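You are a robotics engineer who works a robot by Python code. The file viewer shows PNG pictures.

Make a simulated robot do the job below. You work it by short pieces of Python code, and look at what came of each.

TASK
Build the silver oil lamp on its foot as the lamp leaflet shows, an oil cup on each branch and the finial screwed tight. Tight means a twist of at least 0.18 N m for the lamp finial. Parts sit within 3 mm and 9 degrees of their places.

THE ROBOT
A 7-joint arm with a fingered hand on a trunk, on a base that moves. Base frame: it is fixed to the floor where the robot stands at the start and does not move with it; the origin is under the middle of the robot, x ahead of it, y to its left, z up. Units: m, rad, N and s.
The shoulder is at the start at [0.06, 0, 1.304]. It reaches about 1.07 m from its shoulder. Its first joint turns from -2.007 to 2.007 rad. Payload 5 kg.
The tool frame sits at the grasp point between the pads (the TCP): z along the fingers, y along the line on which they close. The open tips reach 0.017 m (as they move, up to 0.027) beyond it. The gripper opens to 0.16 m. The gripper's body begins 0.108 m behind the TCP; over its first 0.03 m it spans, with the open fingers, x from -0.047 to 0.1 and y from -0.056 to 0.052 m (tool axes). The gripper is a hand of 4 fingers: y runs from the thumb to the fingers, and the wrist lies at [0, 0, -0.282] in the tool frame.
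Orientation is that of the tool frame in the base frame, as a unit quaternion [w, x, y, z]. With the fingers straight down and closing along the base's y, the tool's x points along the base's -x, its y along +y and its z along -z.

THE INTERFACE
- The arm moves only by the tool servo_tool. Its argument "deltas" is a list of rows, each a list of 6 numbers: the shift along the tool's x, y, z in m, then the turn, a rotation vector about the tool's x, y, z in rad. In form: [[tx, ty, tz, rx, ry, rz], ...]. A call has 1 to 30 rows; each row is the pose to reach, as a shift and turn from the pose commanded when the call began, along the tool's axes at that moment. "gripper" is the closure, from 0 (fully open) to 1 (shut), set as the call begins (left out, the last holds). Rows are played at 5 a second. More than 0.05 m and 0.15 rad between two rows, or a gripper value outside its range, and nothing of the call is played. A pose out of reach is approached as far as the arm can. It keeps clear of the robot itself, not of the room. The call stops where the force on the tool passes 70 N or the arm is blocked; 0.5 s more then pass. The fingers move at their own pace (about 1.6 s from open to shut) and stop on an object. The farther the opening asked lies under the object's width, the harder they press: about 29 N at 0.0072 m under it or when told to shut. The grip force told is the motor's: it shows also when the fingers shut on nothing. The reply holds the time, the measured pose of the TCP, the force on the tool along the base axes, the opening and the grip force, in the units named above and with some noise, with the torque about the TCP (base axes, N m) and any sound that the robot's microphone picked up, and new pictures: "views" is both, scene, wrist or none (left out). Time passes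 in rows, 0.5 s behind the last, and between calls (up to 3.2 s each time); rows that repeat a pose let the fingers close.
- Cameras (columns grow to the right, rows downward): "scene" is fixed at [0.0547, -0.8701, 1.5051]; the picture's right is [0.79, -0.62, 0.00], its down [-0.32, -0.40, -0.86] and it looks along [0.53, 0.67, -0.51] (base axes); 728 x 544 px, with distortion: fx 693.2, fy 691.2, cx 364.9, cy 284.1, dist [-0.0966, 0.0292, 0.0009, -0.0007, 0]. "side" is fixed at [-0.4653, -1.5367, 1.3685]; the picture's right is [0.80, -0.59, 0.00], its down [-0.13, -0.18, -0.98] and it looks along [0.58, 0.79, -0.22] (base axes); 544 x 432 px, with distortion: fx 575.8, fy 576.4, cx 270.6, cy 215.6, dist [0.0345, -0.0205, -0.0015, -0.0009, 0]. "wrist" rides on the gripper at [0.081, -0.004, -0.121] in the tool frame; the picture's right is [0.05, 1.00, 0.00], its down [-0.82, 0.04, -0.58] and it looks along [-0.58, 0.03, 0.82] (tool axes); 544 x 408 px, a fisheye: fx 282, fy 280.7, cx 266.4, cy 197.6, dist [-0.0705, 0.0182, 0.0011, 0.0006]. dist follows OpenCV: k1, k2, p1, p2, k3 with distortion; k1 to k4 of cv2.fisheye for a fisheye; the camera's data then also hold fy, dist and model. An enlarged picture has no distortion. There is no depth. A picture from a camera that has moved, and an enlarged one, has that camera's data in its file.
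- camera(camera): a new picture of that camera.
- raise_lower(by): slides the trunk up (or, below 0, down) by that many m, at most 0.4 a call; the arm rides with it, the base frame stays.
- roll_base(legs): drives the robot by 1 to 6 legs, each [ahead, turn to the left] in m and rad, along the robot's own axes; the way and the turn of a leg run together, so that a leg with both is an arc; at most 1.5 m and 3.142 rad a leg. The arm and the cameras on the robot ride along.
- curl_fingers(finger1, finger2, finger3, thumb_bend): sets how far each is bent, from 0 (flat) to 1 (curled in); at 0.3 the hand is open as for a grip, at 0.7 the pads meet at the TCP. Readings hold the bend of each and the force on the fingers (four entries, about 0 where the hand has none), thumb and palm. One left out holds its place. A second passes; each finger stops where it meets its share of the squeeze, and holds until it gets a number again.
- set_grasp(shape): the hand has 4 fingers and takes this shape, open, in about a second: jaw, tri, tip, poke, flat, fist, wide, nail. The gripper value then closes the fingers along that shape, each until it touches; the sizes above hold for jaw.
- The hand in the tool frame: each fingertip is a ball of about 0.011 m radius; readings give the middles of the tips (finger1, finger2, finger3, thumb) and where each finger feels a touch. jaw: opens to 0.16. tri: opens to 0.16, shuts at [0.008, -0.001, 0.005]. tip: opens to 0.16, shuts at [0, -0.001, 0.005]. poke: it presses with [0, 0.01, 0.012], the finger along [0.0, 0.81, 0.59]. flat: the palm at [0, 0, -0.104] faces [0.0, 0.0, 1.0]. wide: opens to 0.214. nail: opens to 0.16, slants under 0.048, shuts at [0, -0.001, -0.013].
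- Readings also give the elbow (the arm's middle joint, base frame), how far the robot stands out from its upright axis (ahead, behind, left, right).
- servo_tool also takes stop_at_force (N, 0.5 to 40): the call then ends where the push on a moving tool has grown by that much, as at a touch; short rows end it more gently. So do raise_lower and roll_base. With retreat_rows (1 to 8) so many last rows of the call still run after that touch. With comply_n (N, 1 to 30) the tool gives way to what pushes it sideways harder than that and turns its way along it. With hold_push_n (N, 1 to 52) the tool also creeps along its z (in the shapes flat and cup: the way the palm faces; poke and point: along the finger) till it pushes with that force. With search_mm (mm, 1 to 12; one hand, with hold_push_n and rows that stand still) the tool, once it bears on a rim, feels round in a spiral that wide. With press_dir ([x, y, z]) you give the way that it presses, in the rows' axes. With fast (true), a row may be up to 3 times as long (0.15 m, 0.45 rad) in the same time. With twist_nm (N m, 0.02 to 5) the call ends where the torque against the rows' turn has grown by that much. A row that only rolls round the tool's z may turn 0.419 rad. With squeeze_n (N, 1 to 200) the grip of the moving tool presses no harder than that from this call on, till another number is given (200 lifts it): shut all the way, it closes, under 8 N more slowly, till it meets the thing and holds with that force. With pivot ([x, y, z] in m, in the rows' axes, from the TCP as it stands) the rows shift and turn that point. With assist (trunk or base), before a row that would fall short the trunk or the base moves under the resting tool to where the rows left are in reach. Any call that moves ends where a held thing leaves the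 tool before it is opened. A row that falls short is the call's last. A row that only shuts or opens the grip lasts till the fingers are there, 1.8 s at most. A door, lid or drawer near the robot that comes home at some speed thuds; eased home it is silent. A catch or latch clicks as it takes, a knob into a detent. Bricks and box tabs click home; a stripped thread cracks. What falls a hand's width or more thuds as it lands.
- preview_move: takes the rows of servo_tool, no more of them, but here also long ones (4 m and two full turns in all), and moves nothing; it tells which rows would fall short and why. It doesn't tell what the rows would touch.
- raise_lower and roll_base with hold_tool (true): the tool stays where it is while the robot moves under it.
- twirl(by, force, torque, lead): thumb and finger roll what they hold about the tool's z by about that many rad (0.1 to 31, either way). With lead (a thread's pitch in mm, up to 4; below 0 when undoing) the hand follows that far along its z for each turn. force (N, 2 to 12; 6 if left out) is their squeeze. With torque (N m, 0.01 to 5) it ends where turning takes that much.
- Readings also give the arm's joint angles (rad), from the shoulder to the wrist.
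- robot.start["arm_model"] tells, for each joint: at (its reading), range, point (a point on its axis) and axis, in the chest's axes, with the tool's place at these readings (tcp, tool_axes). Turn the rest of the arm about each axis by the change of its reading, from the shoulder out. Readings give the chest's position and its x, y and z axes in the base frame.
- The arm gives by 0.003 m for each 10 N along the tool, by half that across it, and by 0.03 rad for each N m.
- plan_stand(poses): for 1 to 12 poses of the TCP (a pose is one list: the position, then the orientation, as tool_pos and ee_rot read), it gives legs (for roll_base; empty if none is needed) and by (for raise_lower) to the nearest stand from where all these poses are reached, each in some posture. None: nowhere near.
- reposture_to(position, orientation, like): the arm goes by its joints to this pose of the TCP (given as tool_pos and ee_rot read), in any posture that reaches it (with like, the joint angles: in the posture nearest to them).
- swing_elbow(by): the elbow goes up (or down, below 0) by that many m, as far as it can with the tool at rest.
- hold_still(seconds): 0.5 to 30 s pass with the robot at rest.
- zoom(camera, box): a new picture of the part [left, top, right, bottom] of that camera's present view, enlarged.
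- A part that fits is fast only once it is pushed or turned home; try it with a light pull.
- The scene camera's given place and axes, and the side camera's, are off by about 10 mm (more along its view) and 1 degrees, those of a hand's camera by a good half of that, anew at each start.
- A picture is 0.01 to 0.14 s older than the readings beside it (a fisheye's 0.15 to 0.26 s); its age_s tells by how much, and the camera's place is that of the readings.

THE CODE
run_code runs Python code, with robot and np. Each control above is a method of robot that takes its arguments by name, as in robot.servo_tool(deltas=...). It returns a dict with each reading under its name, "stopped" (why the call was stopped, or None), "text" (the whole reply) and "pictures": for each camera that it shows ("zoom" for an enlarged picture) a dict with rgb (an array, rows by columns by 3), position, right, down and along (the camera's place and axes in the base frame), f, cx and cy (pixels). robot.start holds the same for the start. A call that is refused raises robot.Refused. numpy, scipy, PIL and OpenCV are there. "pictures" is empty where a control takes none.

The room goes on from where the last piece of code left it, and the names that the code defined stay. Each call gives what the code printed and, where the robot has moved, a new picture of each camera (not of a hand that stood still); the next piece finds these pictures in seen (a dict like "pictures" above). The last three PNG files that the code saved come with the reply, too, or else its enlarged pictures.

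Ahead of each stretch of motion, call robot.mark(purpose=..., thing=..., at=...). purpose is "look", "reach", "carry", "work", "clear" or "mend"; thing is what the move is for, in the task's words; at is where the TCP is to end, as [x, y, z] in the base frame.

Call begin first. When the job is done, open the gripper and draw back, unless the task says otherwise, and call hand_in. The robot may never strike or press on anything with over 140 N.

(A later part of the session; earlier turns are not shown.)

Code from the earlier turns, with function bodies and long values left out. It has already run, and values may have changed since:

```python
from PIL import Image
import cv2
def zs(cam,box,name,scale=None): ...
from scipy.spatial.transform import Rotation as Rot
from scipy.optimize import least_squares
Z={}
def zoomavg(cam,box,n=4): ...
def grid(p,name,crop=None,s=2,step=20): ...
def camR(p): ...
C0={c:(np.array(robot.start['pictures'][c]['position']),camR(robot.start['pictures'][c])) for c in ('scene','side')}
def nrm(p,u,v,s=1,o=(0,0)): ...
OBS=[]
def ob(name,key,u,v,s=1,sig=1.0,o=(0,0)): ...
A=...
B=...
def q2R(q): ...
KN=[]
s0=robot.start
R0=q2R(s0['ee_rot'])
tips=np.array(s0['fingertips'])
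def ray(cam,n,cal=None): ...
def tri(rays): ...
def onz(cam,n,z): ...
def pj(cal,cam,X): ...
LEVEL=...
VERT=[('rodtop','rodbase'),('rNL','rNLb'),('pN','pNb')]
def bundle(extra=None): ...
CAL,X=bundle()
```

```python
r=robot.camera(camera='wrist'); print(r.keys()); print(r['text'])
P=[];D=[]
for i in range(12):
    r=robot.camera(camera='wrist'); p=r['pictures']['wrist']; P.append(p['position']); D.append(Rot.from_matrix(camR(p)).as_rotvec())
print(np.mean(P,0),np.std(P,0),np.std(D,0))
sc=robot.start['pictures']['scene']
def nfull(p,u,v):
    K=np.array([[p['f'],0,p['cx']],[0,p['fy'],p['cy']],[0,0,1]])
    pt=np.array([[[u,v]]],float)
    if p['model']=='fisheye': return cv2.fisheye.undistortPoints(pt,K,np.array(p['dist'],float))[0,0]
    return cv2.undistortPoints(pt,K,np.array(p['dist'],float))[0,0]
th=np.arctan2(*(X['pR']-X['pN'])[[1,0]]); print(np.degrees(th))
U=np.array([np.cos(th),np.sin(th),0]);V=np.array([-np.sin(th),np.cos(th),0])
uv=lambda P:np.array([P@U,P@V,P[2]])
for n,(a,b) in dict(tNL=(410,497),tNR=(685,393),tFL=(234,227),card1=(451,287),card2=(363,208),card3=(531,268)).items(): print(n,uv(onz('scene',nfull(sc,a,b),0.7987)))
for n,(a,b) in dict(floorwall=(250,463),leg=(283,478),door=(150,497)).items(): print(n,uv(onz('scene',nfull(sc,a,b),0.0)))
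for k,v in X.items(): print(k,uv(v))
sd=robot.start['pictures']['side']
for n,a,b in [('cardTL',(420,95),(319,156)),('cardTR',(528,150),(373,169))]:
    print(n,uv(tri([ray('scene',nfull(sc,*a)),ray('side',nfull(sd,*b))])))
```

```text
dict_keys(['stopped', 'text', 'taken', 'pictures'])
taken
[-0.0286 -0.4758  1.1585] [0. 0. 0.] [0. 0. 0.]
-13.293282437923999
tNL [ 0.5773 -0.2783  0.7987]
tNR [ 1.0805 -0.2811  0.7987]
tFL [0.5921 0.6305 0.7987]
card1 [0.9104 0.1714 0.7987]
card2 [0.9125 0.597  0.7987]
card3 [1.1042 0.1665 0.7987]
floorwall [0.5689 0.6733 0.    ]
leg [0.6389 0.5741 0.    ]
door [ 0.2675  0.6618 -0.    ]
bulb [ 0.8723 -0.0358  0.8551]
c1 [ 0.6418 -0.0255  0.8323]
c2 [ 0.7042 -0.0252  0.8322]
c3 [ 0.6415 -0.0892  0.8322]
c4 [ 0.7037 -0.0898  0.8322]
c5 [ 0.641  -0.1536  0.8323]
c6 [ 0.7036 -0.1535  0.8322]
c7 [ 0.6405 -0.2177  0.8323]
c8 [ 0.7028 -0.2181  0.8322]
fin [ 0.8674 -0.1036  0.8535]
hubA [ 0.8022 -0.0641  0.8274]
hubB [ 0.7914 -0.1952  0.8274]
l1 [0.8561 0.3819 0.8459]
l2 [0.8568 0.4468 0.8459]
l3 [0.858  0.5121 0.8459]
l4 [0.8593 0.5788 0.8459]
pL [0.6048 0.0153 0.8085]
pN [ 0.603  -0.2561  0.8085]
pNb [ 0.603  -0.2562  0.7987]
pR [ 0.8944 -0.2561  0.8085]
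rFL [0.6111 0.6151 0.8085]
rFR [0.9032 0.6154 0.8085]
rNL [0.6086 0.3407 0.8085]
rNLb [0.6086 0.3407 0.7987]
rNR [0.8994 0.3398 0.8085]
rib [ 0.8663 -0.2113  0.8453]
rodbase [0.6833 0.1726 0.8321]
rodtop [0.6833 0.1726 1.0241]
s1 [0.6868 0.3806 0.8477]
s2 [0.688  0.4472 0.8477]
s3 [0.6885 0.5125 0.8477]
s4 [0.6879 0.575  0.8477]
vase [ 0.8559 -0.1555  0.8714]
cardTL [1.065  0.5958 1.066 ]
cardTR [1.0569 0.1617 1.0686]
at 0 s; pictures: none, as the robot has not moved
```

```python
T=[];Cp=[];Q=[]
for i in range(4):
    r=robot.hold_still(seconds=0.5); p=robot.camera(camera='wrist')['pictures']['wrist']
    print(r['time'],r['tool_pos'],r['ee_rot'],r['contact_force'],p['position'],p['along'],r['fingertips'][3])
print(r['text'])
def ori(yaw,tilt=0.):
    y=np.radians(yaw);t=np.radians(tilt);f=np.array([np.cos(y),np.sin(y),0]);Zz=np.array([0,0,1.])
    return np.array([-np.cos(t)*f-np.sin(t)*Zz,np.cross(Zz,f),np.sin(t)*f-np.cos(t)*Zz]).T
def R2q(R):
    q=Rot.from_matrix(R).as_quat(); return [q[3],q[0],q[1],q[2]]
def W(u,v,z): return u*U+v*V+np.array([0,0,z])
TH=np.degrees(th)
poses=[(W(.872,-.036,.835),ori(TH,35)),(W(.866,-.211,.84),ori(TH)),(W(.80,.58,.845),ori(TH+180)),(W(.80,.58,.845),ori(TH)),(W(.55,.173,.95),ori(TH)),(W(.683,.173,1.1),ori(TH)),(W(.683,.173,1.06),ori(TH,35)),(W(.683,.173,.86),ori(TH,35)),(W(.64,-.218,.83),ori(TH))]
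r=robot.plan_stand(poses=[list(map(float,p))+list(map(float,R2q(R))) for p,R in poses]); print(r['text'])
```

```text
0.5 [0.0519, -0.4703, 1.0376] [0.0, 0.0, 1.0, 0.0] [-0.5, -0.6, -1.3] [-0.0286 -0.4759  1.1586] [ 0.5752  0.0305 -0.8174] [0.0002, -0.092, 0.0041]
1.0 [0.0519, -0.4702, 1.0376] [0.0, 0.0, 1.0, 0.0] [0.3, 0.9, 0.2] [-0.0286 -0.4758  1.1585] [ 0.5752  0.0306 -0.8174] [0.0002, -0.092, 0.0041]
1.5 [0.0519, -0.4702, 1.0376] [0.0, 0.0, 1.0, 0.0] [0.0, 1.0, -0.7] [-0.0286 -0.4758  1.1585] [ 0.5752  0.0306 -0.8174] [0.0002, -0.092, 0.0041]
2.0 [0.0519, -0.4702, 1.0376] [0.0, 0.0, 1.0, 0.0] [-0.1, -0.3, -0.2] [-0.0286 -0.4758  1.1585] [ 0.5752  0.0306 -0.8174] [0.0002, -0.092, 0.0041]
time: 2.0
tool_pos: [0.0519, -0.4702, 1.0376]
ee_rot: [0.0, 0.0, 1.0, 0.0]
contact_force: [-0.1, -0.3, -0.2]
mean force: [0.05, 0.09, -0.06]
moment: [0.0, 0.03, 0.01]
grip_width: 0.1603
gripper_force: 0.1
shape: jaw
bend: [0.3, 0.3, 0.3, 0.3]
finger forces: [0.0, 0.0, 0.1, 0.0, 0.0, 0.0]
fingertips: [[0.0303, 0.0899, 0.008], [0.0, 0.0903, 0.0072], [-0.0296, 0.0903, 0.0067], [0.0002, -0.092, 0.0041]]
joint angles: [1.347, 0.518, -0.281, 2.053, 0.063, 0.7, 2.737]
elbow: [0.0974, -0.2214, 1.6218]
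trunk travel left (down, up): [-0.913, 0.077]
robot x, y, heading: [0.0007, -0.0008, -0.0]
stands out: [0.302, 0.302, 0.345, 0.58]
chest position: [-0.0008, 0.001, 1.3049]
chest axes: [[1.0, 0.0, 0.0], [0.0, 1.0, 0.0001], [0.0, -0.0001, 1.0]]
legs: [[0.0, 0.321], [0.2372, 0.0], [0.0, -0.321]]
by: -0.4
at 2 s; pictures: scene, wrist, side
```

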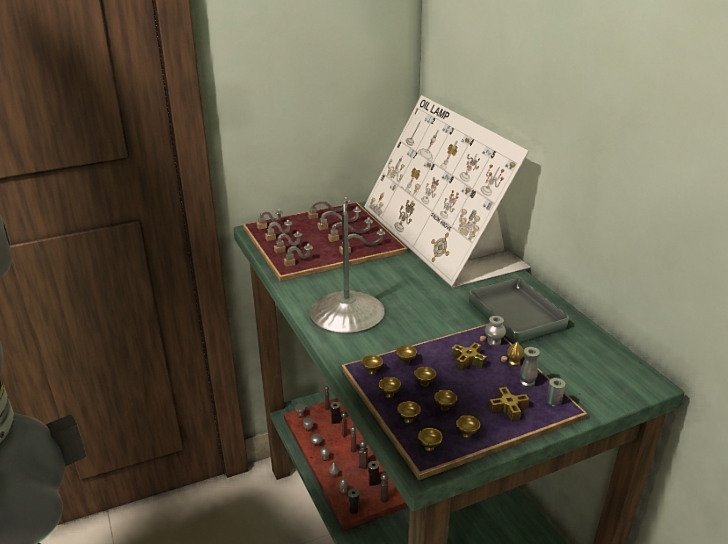

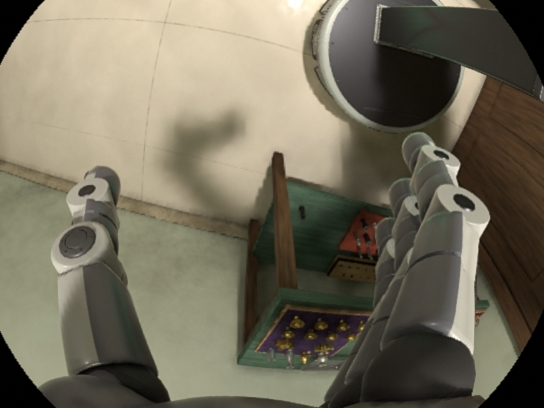

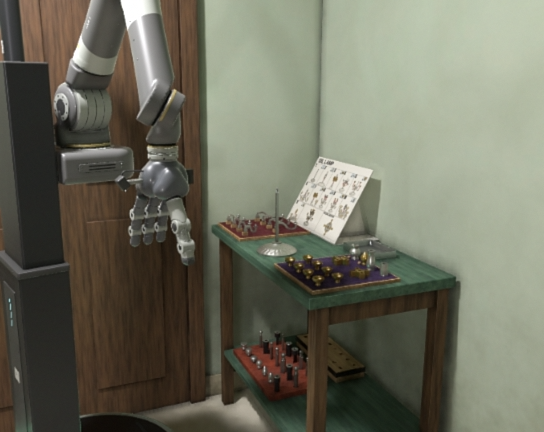

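```python
AM=robot.start['arm_model']; qa=np.array(AM['at']); qr=np.array(AM['range']); Pt=np.array(AM['point']); Ax=np.array(AM['axis']); Ax/=np.linalg.norm(Ax,axis=1)[:,None]
def fk(q):
    R=np.eye(3);t=np.zeros(3);pts=[]
    for i in range(7):
        pts.append(R@Pt[i]+t)
        Ri=Rot.from_rotvec(Ax[i]*(q[i]-qa[i])).as_matrix(); t=t+R@(Pt[i]-Ri@Pt[i]); R=R@Ri
    return R@np.array(AM['tcp'])+t, R@np.array(AM['tool_axes']).T, pts
def ik(p,R,base,dz=0,q0=None):
    Rb=Rot.from_euler('z',base[2]).as_matrix(); c=np.array([base[0],base[1],1.304+dz])
    pl=Rb.T@(p-c);Rl=Rb.T@R
    def f(q):
        a,b,_=fk(q); return np.r_[(a-pl)*10,Rot.from_matrix(b.T@Rl).as_rotvec(),0.002*q[2],0.002*q[4]]
    best=None
    for q7 in ([1.,-1.5] if q0 is None else [None]):
        s=least_squares(f,np.array([0,.8,0,1.5,0,.8,q7]) if q0 is None else q0,bounds=(qr[:,0],qr[:,1]))
        if best is None or s.cost<best.cost: best=s
    return best.x,np.linalg.norm(best.fun[:6])
base=(0.225,0.04,0.35)
tests={'bulb':(W(.872,-.036,.835),ori(TH,35)),'rib':(W(.866,-.211,.84),ori(TH)),'l4':(W(.79,.58,.845),ori(TH)),'l4r':(W(.79,.58,.845),ori(TH+180)),'near':(W(.55,.173,.95),ori(TH)),'top':(W(.683,.173,1.1),ori(TH)),'toptilt':(W(.683,.173,1.08),ori(TH,35)),'lowtilt':(W(.683,.173,.86),ori(TH,35)),'c7':(W(.64,-.218,.83),ori(TH)),'s1':(W(.65,.38,.85),ori(TH)),'n90':(W(.683,.22,.93),ori(87)),'nm90':(W(.683,.13,.93),ori(-93)),'n180':(W(.64,.173,.93),ori(177))}
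for k,(p,R) in tests.items():
    q,e=ik(p,R,base); print(k,q.round(2),round(e,4))
```

```text
bulb [ 1.1   1.12  0.19  1.84 -0.15 -0.43 -1.67] 0.0
rib [ 1.03  1.31 -0.12  1.04 -0.09  0.94 -2.4 ] 0.0
l4 [-0.19  1.32 -0.12  1.   -0.1   0.97 -1.2 ] 0.0
l4r [-0.19  1.32 -0.12  1.01 -0.1   0.97  1.95] 0.0
near [ 0.41  0.52 -0.    2.55 -0.    0.09 -1.45] 0.0
top [ 0.4   0.29 -0.08  2.17 -0.17  0.79 -1.69] 0.0
toptilt [-0.73  0.47 -1.2   2.57 -1.08 -0.36  0.03] 0.1159
lowtilt [ 0.2   1.02 -0.16  2.44  0.35 -1.05 -1.01] 0.0
c7 [ 1.29  1.02 -0.03  1.8  -0.01  0.37 -2.46] 0.0
s1 [-0.02  0.93 -0.02  1.97 -0.01  0.28 -1.12] 0.0
n90 [ 0.31  0.7  -0.05  2.14  0.02  0.35  3.  ] 0.0
nm90 [ 0.54  0.69 -0.03  2.17 -0.01  0.33 -0.31] 0.0
n180 [ 0.44  0.65 -0.02  2.29 -0.01  0.24  1.41] 0.0
at 2 s; pictures: none, as the robot has not moved
```

```python
LOG=[]
ST={}
def upd(r,show=True):
    ST['r']=r; ST['p']=np.array(r['tool_pos'],float); ST['R']=q2R(r['ee_rot']); LOG.append({k:v for k,v in r.items() if k!='pictures'})
    if show: print('t',r['time'],'p',r['tool_pos'],'F',r.get('mean force',r['contact_force']),'M',r['moment'],'w',r['grip_width'],'gf',r['gripper_force'],'stop',r['stopped'],('SOUND '+str([l for l in r['text'].split('\n') if 'sound' in l or 'heard' in l])) if ('sound' in r['text'] or 'heard' in r['text']) else '')
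    return r
robot.mark(purpose='reach',thing='bulb sleeve (leaflet step 2)',at=[0.84,-0.235,0.84])
r=upd(robot.set_grasp(shape='tip')); print(r['text'])
r=upd(robot.roll_base(legs=[[0.2,0.45]])); print(r['text'])
```

```text
t 2.9 p [0.0519, -0.4702, 1.0376] F [-0.5, 0.7, -0.1] M [0.01, -0.02, -0.03] w 0.1603 gf 0.0 stop None 
time: 2.9
tool_pos: [0.0519, -0.4702, 1.0376]
ee_rot: [0.0, 0.0, 1.0, 0.0]
contact_force: [-0.5, 0.7, -0.1]
moment: [0.01, -0.02, -0.03]
grip_width: 0.1603
gripper_force: 0.0
shape: tip
bend: [0.03, 0.3, 0.03, 0.27]
finger forces: [0.0, 0.0, 0.0, 0.0, 0.0, 0.0]
fingertips: [[0.0299, 0.1237, -0.0138], [0.0, 0.0903, 0.0072], [-0.0305, 0.1232, -0.0141], [0.0003, -0.0927, 0.0045]]
joint angles: [1.347, 0.518, -0.281, 2.053, 0.063, 0.7, 2.737]
elbow: [0.0974, -0.2214, 1.6218]
trunk travel left (down, up): [-0.913, 0.077]
robot x, y, heading: [0.0007, -0.0008, -0.0]
stands out: [0.302, 0.302, 0.345, 0.58]
chest position: [-0.0008, 0.001, 1.3049]
chest axes: [[1.0, 0.0, 0.0], [0.0, 1.0, 0.0001], [0.0, -0.0001, 1.0]]
t 5.2 p [0.4404, -0.3627, 1.0379] F [-0.4, -0.5, -0.4] M [-0.01, 0.06, 0.01] w 0.1603 gf 0.2 stop None 
time: 5.2
tool_pos: [0.4404, -0.3627, 1.0379]
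ee_rot: [0.0, -0.219, 0.976, 0.0]
contact_force: [-0.4, -0.5, -0.4]
moment: [-0.01, 0.06, 0.01]
grip_width: 0.1603
gripper_force: 0.2
shape: tip
bend: [0.01, 0.3, 0.01, 0.3]
finger forces: [0.0, 0.0, 0.1, 0.0, 0.0, 0.1]
fingertips: [[0.0301, 0.1254, -0.015], [0.0, 0.0903, 0.0072], [-0.0304, 0.1255, -0.0147], [0.0003, -0.0927, 0.0045]]
joint angles: [1.347, 0.517, -0.281, 2.053, 0.065, 0.7, 2.737]
elbow: [0.3754, -0.1153, 1.6219]
trunk travel left (down, up): [-0.913, 0.077]
robot x, y, heading: [0.1941, 0.0426, 0.444]
stands out: [0.302, 0.302, 0.345, 0.58]
chest position: [0.1932, 0.0424, 1.302]
chest axes: [[0.9044, 0.4267, 0.0], [-0.4267, 0.9044, 0.0001], [0.0, -0.0002, 1.0]]
at 5 s; pictures: scene, wrist, side
```

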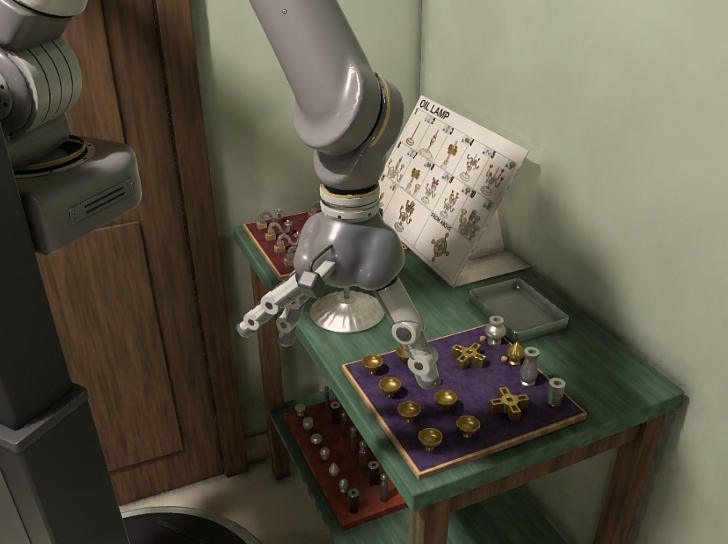

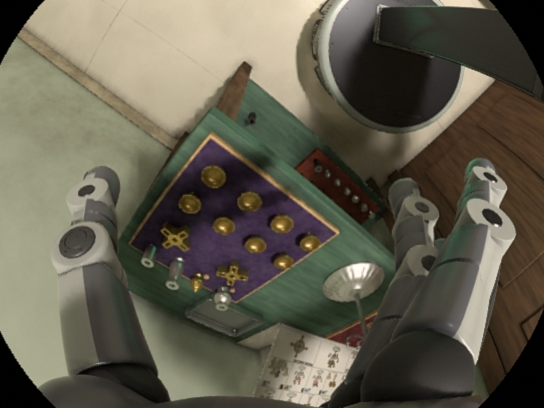

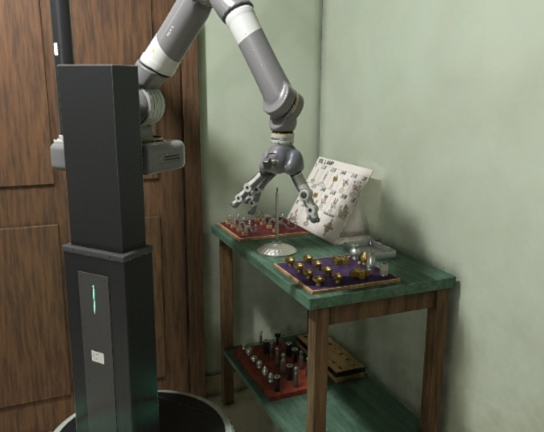

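```python
def zz(key,cam,box,n=3):
    p=zoomavg(cam,box,n); p['tp']=ST['p'].copy(); p['tR']=ST['R'].copy(); p['tips']=np.array(ST['r']['fingertips']); Z[key]=p; return p
p=zz('w1a','wrist',[120,125,350,320]); print({k:v for k,v in p.items() if k!='rgb'}); grid(p,'a.png',s=2)
print('cam in tool',ST['R'].T@(p['position']-ST['p']), ST['R'].T@camR(p))
p=zz('s1h','scene',[225,230,455,400]); grid(p,'b.png',s=1.5)
p=zz('d1h','side',[225,140,335,230]); grid(p,'c.png',s=2)
p=zz('w1b','wrist',[290,220,420,370])
```

```text
{'position': array([ 0.3685, -0.4012,  1.1582]), 'right': array([-0.4735,  0.8808, -0.0003]), 'down': array([0.7186, 0.3865, 0.5782]), 'along': array([ 0.5094,  0.2736, -0.8158]), 'f': 555.9, 'cx': 357.7, 'cy': 205.2, 'age_s': 0.19, 'cam': 'wrist', 'tp': array([ 0.4404, -0.3627,  1.0379]), 'tR': array([[-0.9041, -0.4273,  0.    ],
       [-0.4273,  0.9041,  0.    ],
       [-0.    ,  0.    , -1.    ]]), 'tips': array([[ 0.0301,  0.1254, -0.015 ],
       [ 0.    ,  0.0903,  0.0072],
       [-0.0304,  0.1255, -0.0147],
       [ 0.0003, -0.0927,  0.0045]])}
cam in tool [ 0.0815 -0.0041 -0.1203] [[ 0.0518 -0.8148 -0.5775]
 [ 0.9987  0.0424  0.0297]
 [ 0.0003 -0.5782  0.8159]]
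at 5 s; pictures: a.png, b.png, c.png
```

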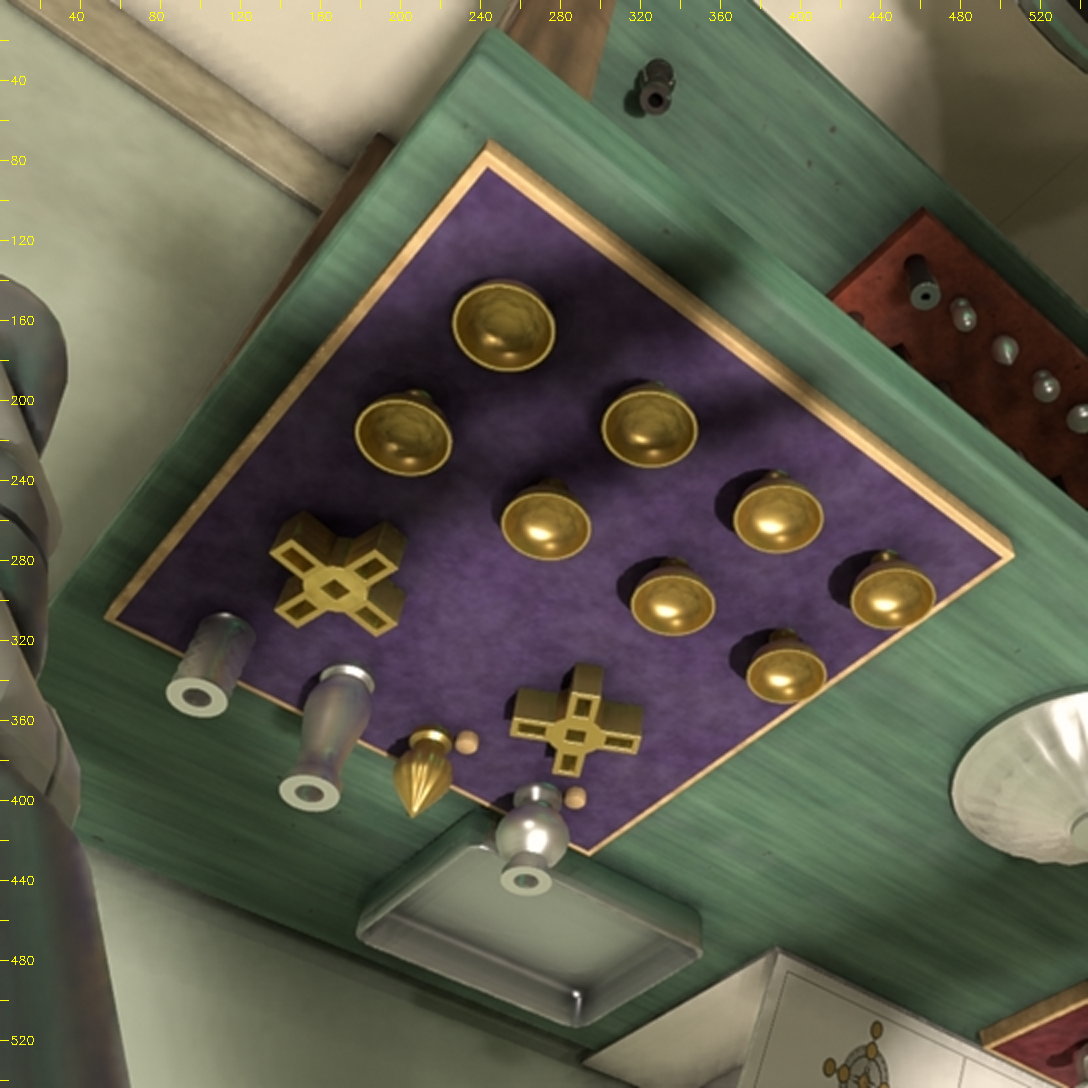

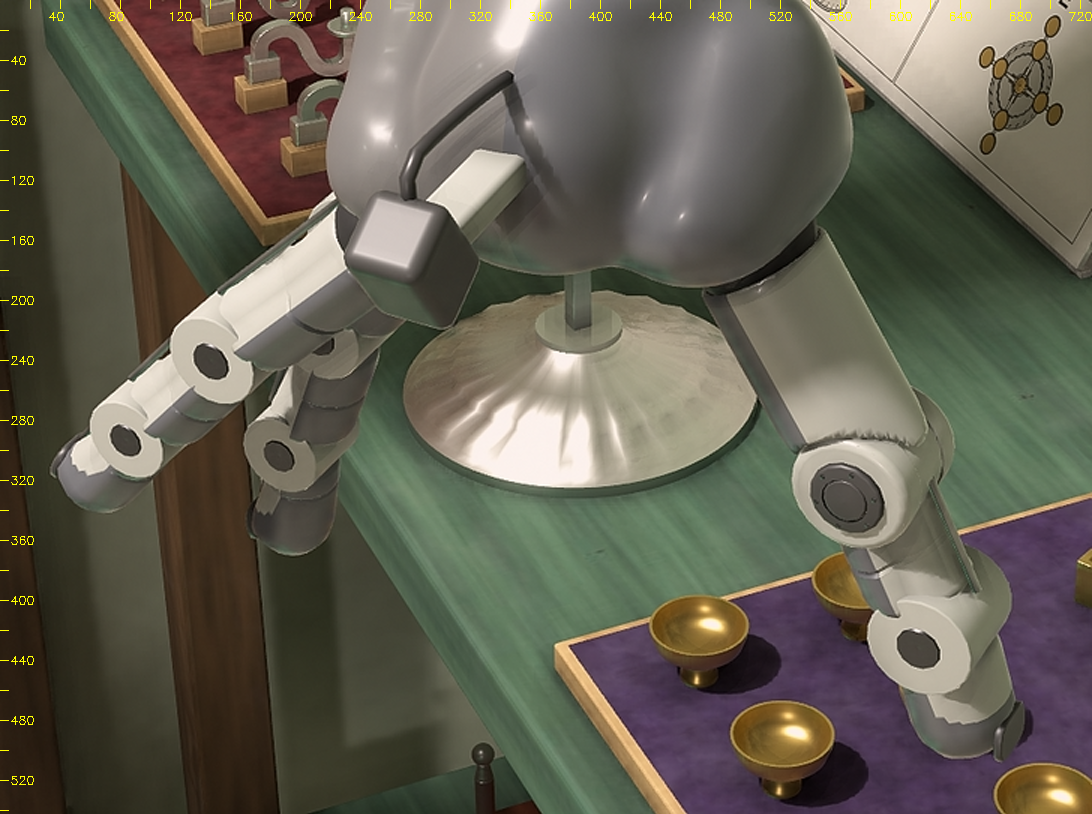

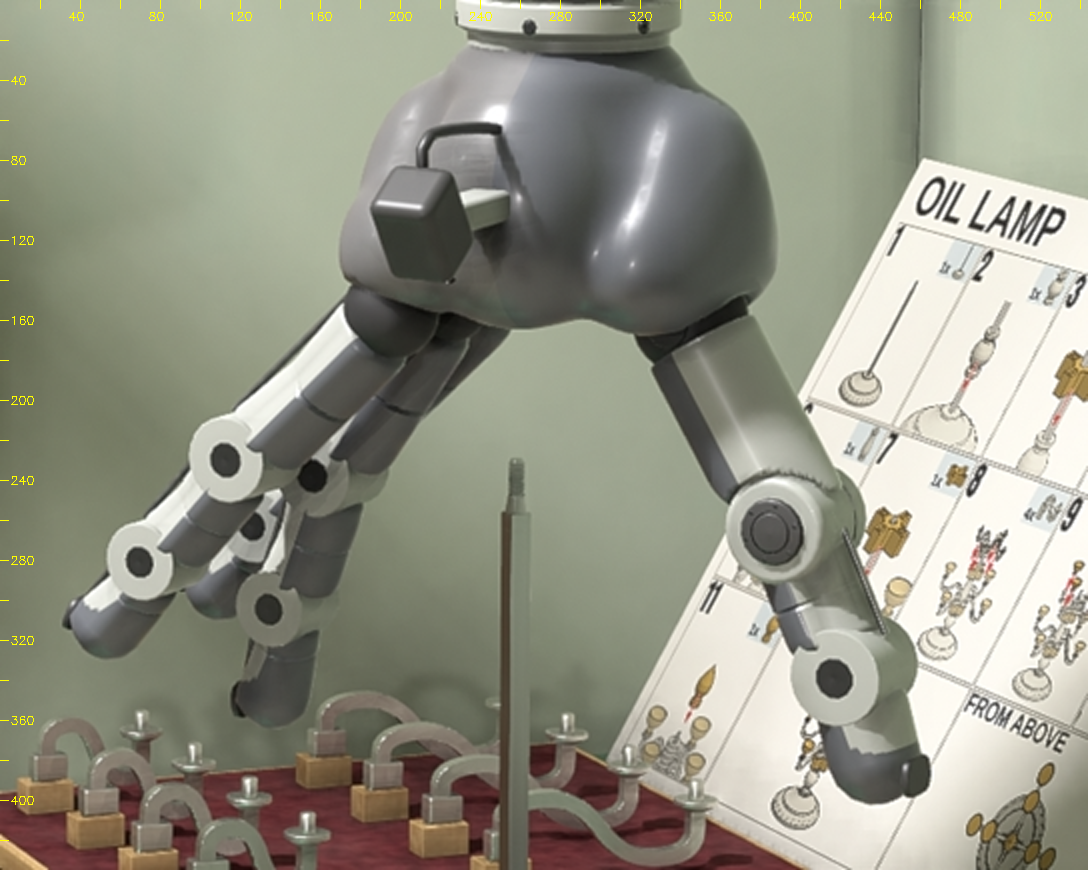

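```python
from scipy.sparse import lil_matrix
from scipy.spatial.transform import Slerp
# observations: (name, key, normalized, sigma)
OB=[]
def ob(name,key,u,v,s=1,sig=1.0,o=(0,0)):
    p=Z[key]; OB[:]=[x for x in OB if not(x[0]==name and x[1]==key)]; OB.append((name,key,nrm(p,u,v,s,o),sig/p['f']))
for k,(a,b) in A.items(): ob(k,'sA',*a,1.5); ob(k,'dA',*b,2)
ob('l4','sA',683,64,1.5); ob('rFR','sA',738,93,1.5)
for k,(a,b) in B.items(): ob(k,'sB',*a,1.5); ob(k,'dB',*b,2)
for k,a in dict(c7=(504,327),c8=(403,435),c5=(649,428),c6=(546,526),c3=(778,519),c4=(672,604),c1=(892,597),c2=(786,676),hubB=(336,590),hubA=(576,737),rib=(197,697),vase=(309,793),fin=(412,818),bulb=(526,881),pR=(105,617)).items(): ob(k,'w1a',*a,2,0.6)
KN=[(P,'dH',uv_,s) for P,c,uv_,s in KN]
def kn(key,i,u,v,s,sig=4): 
    p=Z[key]; KN.append((p['tp']+p['tR']@p['tips'][i],key,nrm(p,u,v,s),sig/p['f']))
kn('s1h',0,100,472,1.5);kn('s1h',1,291,515,1.5);kn('s1h',3,962,712,1.5,6);kn('d1h',0,108,622,2,3);kn('d1h',1,277,692,2,3);kn('d1h',3,875,762,2,4)
MOUNT=np.zeros(6); PERR={}
def pid(p): return tuple(np.round(p['position'],3))
def campose(key,cal=None,mount=None,perr=None):
    p=Z[key] if isinstance(key,str) else key
    if p['cam']!='wrist': return (cal or CAL)[p['cam']]
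    m=MOUNT if mount is None else mount
    if '_R' not in p: p['_R']=camR(p)
    e=(PERR if perr is None else perr).get(pid(p),np.zeros(6))
    R=p['_R']; return np.array(p['position'])+R@m[:3]+e[:3], R@Rot.from_rotvec(m[3:]+e[3:]).as_matrix()
def bundle(extra=None,verbose=True):
    global CAL,MOUNT,PERR,X
    names=sorted({o[0] for o in OB}); X0=[]
    for n in names:
        if n in X: X0.append(X[n]); continue
        rs=[]
        for o in OB:
            if o[0]==n:
                P,R=campose(o[1]); d=R@np.r_[o[2],1]; rs.append((P,d/np.linalg.norm(d)))
        X0.append(tri(rs) if len(rs)>1 else rs[0][0]+rs[0][1]*(0.85-rs[0][0][2])/rs[0][1][2])
    pids=sorted({pid(Z[o[1]]) for o in OB if Z[o[1]]['cam']=='wrist'}); n0=18+6*len(pids)
    keys=sorted({o[1] for o in OB}|{o[1] for o in KN}); ni={n:i for i,n in enumerate(names)}; ki={k:i for i,k in enumerate(keys)}
    oi=np.array([ni[o[0]] for o in OB]); ok=np.array([ki[o[1]] for o in OB]+[ki[o[1]] for o in KN]); ouv=np.array([o[2] for o in OB+KN]); osg=np.array([o[3] for o in OB+KN]); KP=np.array([o[0] for o in KN])
    def unpack(x):
        cal={c:(C0[c][0]+C0[c][1]@x[6*i:6*i+3],C0[c][1]@Rot.from_rotvec(x[6*i+3:6*i+6]).as_matrix()) for i,c in enumerate(('scene','side'))}
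        return cal,x[12:18],dict(zip(pids,x[18:n0].reshape(-1,6))),x[n0:].reshape(-1,3)
    pri=np.array([.007,.007,.015,.01,.01,.01]*2+[.004,.004,.008,.006,.006,.006]+[.0005,.0005,.0005,.001,.001,.001]*len(pids))
    def f(x):
        cal,m,pe,XX=unpack(x); r=[]
        cp=[campose(k,cal,m,pe) for k in keys]; Ps=np.array([c[0] for c in cp]);Rs=np.array([c[1] for c in cp])
        pts=np.vstack([XX[oi],KP]); xc=np.einsum('ni,nij->nj',pts-Ps[ok],Rs[ok]); r.append(((xc[:,:2]/xc[:,2:]-ouv)/osg[:,None]).ravel())
        r.append(x[:n0]/pri)
        for g in LEVEL:
            z=np.array([XX[ni[n],2] for n in g if n in ni]); r.append((z-z.mean())/0.0002)
        for a,b in VERT:
            if a in ni and b in ni: r.append((XX[ni[a]]-XX[ni[b]])[:2]/0.0002)
        if extra: r.append(extra(cal,dict(zip(names,XX))))
        return np.concatenate(r)
    s=least_squares(f,np.r_[np.zeros(n0),np.ravel(X0)],x_scale=0.01,loss='soft_l1',f_scale=2)
    sd=np.sqrt(np.diag(np.linalg.pinv(s.jac.T@s.jac)))
    CAL,MOUNT,PERR,XX=unpack(s.x); X=dict(zip(names,XX))
    print('cost',round(s.cost,1),len(s.fun),'scene',s.x[:6],'side',s.x[6:12]);print('mount',MOUNT,'sd',sd[12:18]); print('sd rod',sd[n0+3*ni['rodtop']:n0+3*ni['rodtop']+3])
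    res=np.linalg.norm(s.fun[:2*len(ok)].reshape(-1,2),axis=1)
    for i in np.argsort(-res)[:5]:
        o=(OB+KN)[i]; print('  res',o[0],o[1],round(res[i],1))
    if verbose:
        for k,v in PERR.items(): print('  perr',np.array(k),v)
bundle()
for k in ('rodtop','rodbase','bulb','fin','vase','rib','hubA','hubB','c1','c7','pN','pNb','s1','l1'): print(k,X[k])

def rows_to(wps,p0=None,R0=None,step=0.04,rstep=0.14,ease=True,nmin=2):
    """wps: list of (p,R); smooth (corner-rounded) path, returns rows and poses"""
    p0=ST['p'] if p0 is None else p0; R0=ST['R'] if R0 is None else R0
    Ps=[p0]+[np.asarray(w[0],float) for w in wps]; Rs=[R0]+[w[1] for w in wps]
    c=[0]
    for i in range(len(wps)):
        c.append(c[-1]+max(np.linalg.norm(Ps[i+1]-Ps[i])/step,np.linalg.norm(Rot.from_matrix(Rs[i].T@Rs[i+1]).as_rotvec())/rstep,1e-6))
    L=c[-1]
    if ease and L>2.0:
        n=int(np.ceil(L))+2; v=np.ones(n); v[0]=0.5; v[-2]=0.7; v[-1]=0.3
    else: n=max(int(np.ceil(L)),nmin); v=np.ones(n)
    ss=np.cumsum(v)/v.sum()*L; sl=Slerp(c,Rot.from_matrix(Rs)); Ps=np.array(Ps)
    rows=[]
    for s_ in ss:
        s_=min(s_,L); p=np.array([np.interp(s_,c,Ps[:,k]) for k in range(3)]); R=sl(s_).as_matrix()
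        rows.append([float(a) for a in np.r_[R0.T@(p-p0),Rot.from_matrix(R0.T@R).as_rotvec()]])
    return rows
def go(wps,step=0.04,rstep=0.14,preview=False,show=True,hold=0,**kw):
    rows=rows_to(wps,step=step,rstep=rstep); rows+=[rows[-1]]*hold
    assert len(rows)<=30,len(rows)
    if preview:
        print(len(rows),robot.preview_move(deltas=rows)['text']); return
    r=upd(robot.servo_tool(deltas=rows,**kw),show)
    if show: print('   err',(ST['p']-wps[-1][0])*1000,'rot',Rot.from_matrix(ST['R']@wps[-1][1].T).as_rotvec(),'q',r['joint angles'])
    return r
def gval(w): return float(np.clip(1-w/0.16,0,1))
P1=np.array([0.58,-0.29,1.04])
go([(P1,ori(135))],preview=True)
```

```text
cost 8.4 233 scene [ 0.0049 -0.0021 -0.01    0.0023 -0.0021  0.0053] side [-0.0016 -0.0007  0.0018 -0.0029  0.0027 -0.0045]
mount [ 0.0064 -0.0004  0.0025 -0.0037  0.0019  0.0014] sd [0.002  0.002  0.003  0.0041 0.004  0.0034]
sd rod [0.0036 0.0046 0.0019]
  res pNb sB 1.0
  res pN dB 0.9
  res hubB sB 0.8
  res [ 0.4018 -0.2811  1.0307] d1h 0.7
  res [ 0.0815 -0.3799  1.0309] dH 0.7
  perr [ 0.368 -0.401  1.158] [-0.      0.0001 -0.     -0.0001  0.0001  0.    ]
rodtop [0.7029 0.0038 1.0254]
rodbase [0.7029 0.0038 0.8335]
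bulb [ 0.8376 -0.243   0.8571]
fin [ 0.8183 -0.3066  0.855 ]
vase [ 0.7944 -0.3552  0.8734]
rib [ 0.792  -0.4114  0.8471]
hubA [ 0.7637 -0.2534  0.8289]
hubB [ 0.7238 -0.3779  0.8289]
c1 [ 0.6169 -0.1787  0.8338]
c7 [ 0.5718 -0.3649  0.8338]
pN [ 0.5263 -0.3936  0.8101]
pNb [ 0.5263 -0.3937  0.8002]
s1 [0.7538 0.2043 0.8493]
l1 [0.9176 0.1654 0.8478]
16 every row is in reach
fingertips at the last pose, as now bent (base frame): [[0.512, -0.399, 1.055], [0.516, -0.353, 1.033], [0.47, -0.356, 1.055], [0.645, -0.224, 1.036]]
at 5 s; pictures: scene, wrist, side
```

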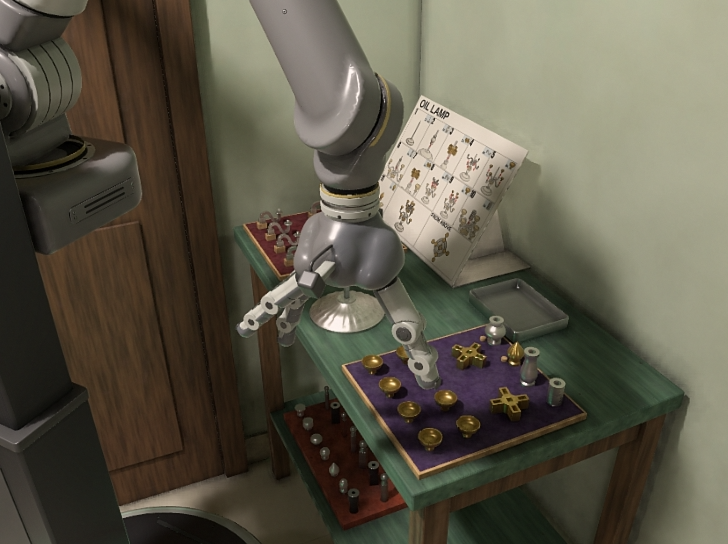

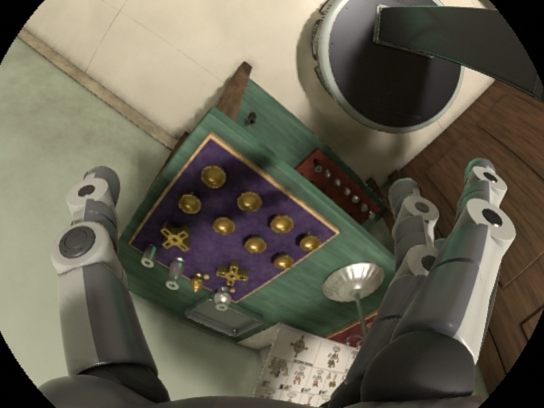

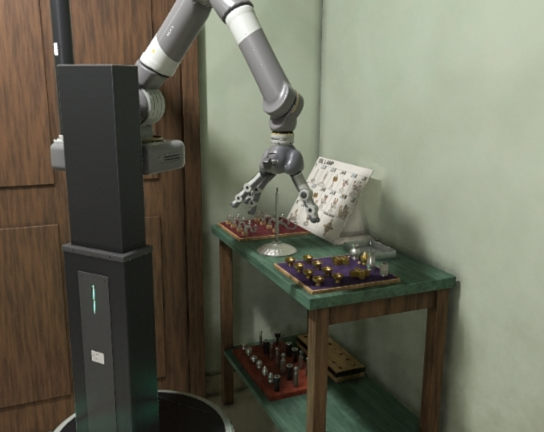

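```python
go([(np.array([0.66,-0.30,1.02]),ori(135))],grip=None) if False else None
r=go([(np.array([0.66,-0.30,1.02]),ori(135))],gripper=gval(0.06))
print(r['fingertips'])
p=zz('w2','wrist',[60,0,470,408]); print('cam in tool',ST['R'].T@(p['position']-ST['p']))
def proj(key,P):
    p=Z[key] if isinstance(key,str) else key
    C,R=campose(p); x=(np.asarray(P,float)-C)@R; return x[...,:2]/x[...,2:]*p['f']+np.array([p['cx'],p['cy']]), x[...,2]
def overlay(key,name,s=2,pts=None,lines=(),crop=None,lab=True,step=20):
    p=Z[key]; grid(p,name,crop=crop,s=s,step=step); im=np.array(Image.open(name)); o=np.array(crop[:2]) if crop else np.zeros(2)
    for k,P in (X if pts is None else pts).items():
        q,d=proj(key,P)
        if d>0 and np.abs(q).max()<3000:
            q=(q-o+0.5)*s-0.5; cv2.circle(im,tuple((q*16).round().astype(int)),24,(255,0,0),-1,cv2.LINE_AA,4)
            if lab: cv2.putText(im,k,tuple((q+[5,-5]).astype(int)),0,0.4,(0,255,255),1)
    for L in lines:
        q,d=proj(key,L); q=(q-o+0.5)*s-0.5
        if (d>0).all(): cv2.polylines(im,[(q*16).round().astype(np.int32)],False,(0,255,0),1,cv2.LINE_AA,4)
    Image.fromarray(im).save(name)
overlay('w2','a.png')
```

```text
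t 8.8 p [0.6603, -0.3007, 1.0204] F [-1.1, -0.1, 0.4] M [-0.02, -0.01, -0.02] w 0.0591 gf 0.0 stop None 
   err [ 0.3 -0.7  0.4] rot [-0.0011  0.0026  0.0014] q [1.302, 0.686, 0.173, 1.773, -0.387, 0.813, 1.552]
[[0.0304, 0.1238, -0.015], [0.0008, 0.0407, 0.0056], [-0.03, 0.1239, -0.0148], [-0.0004, -0.0416, 0.0042]]
cam in tool [ 0.0808 -0.0034 -0.1209]
at 9 s; pictures: scene, wrist, side, a.png
```

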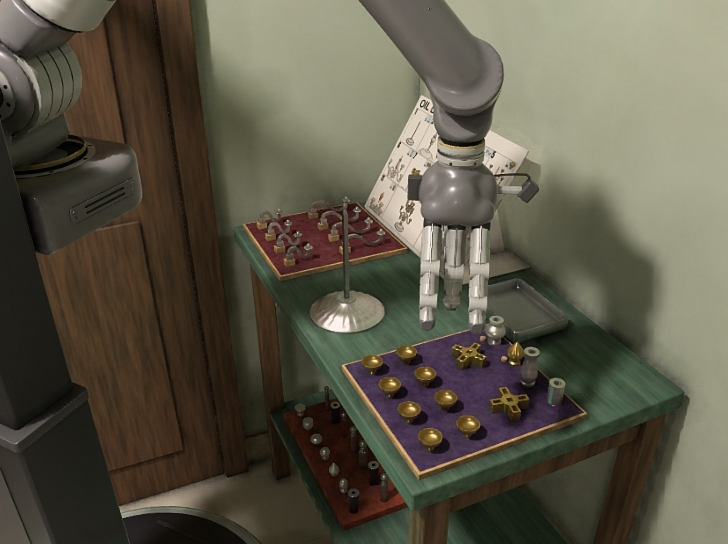

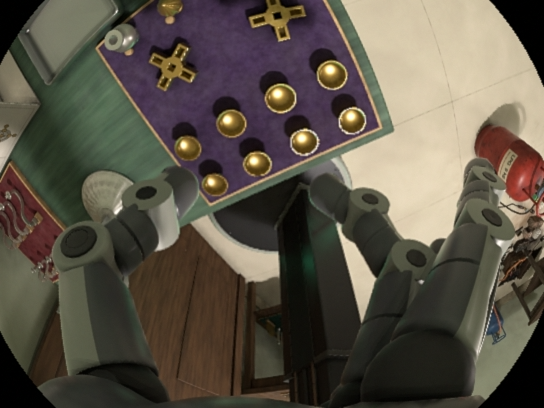

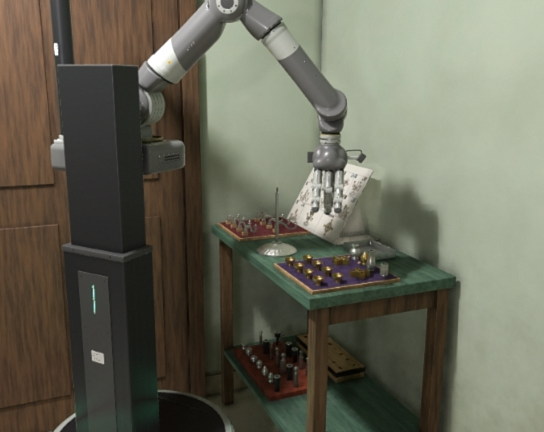

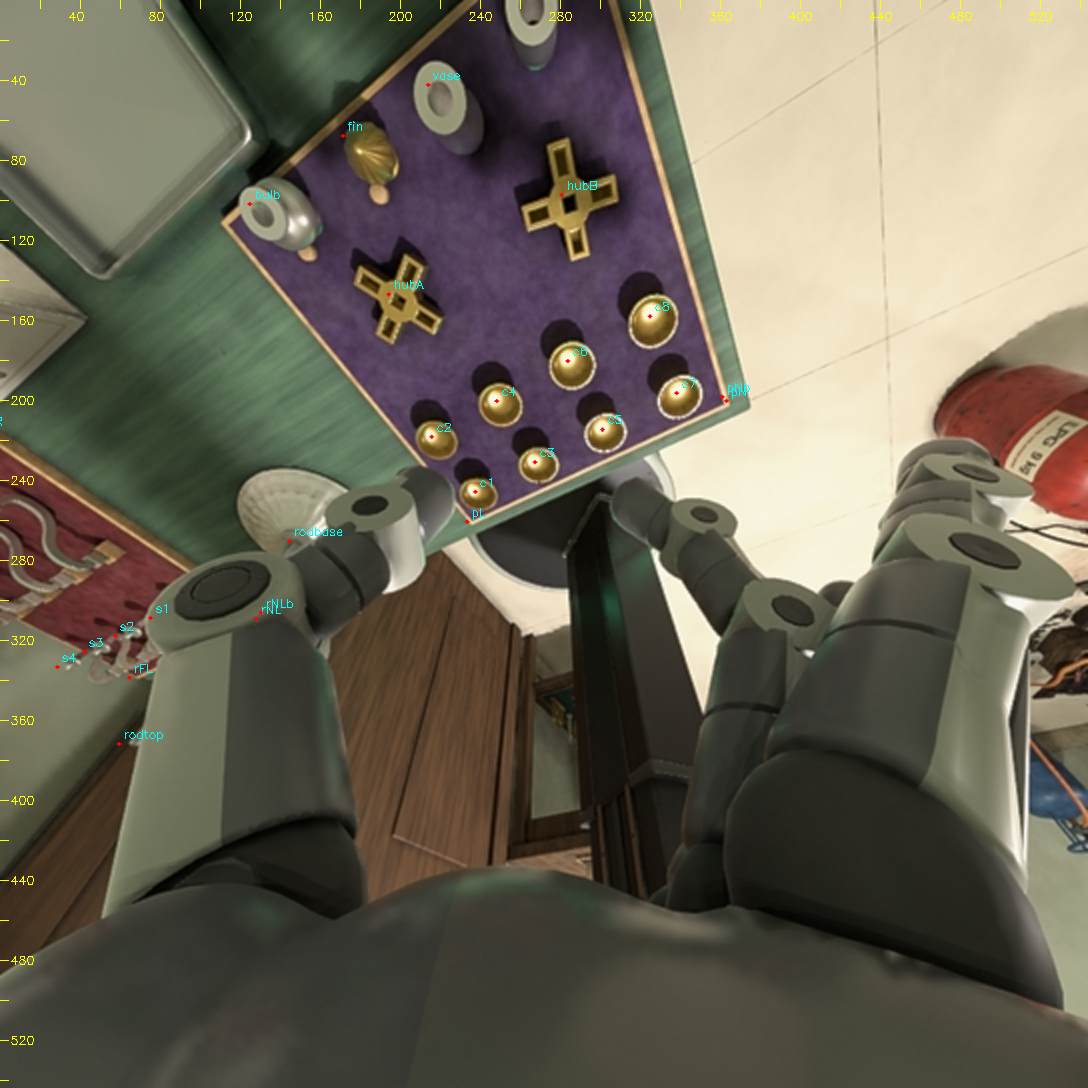

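```python
p=zz('w2a','wrist',[95,0,310,110]); overlay('w2a','a.png')
p=zz('w2b','wrist',[165,50,395,210]); overlay('w2b','b.png')
p=zz('s2h','scene',[400,215,510,340]); grid(p,'c.png',s=1.5)
p=zz('d2h','side',[295,150,365,225])
```

```text
at 9 s; pictures: a.png, b.png, c.png
```

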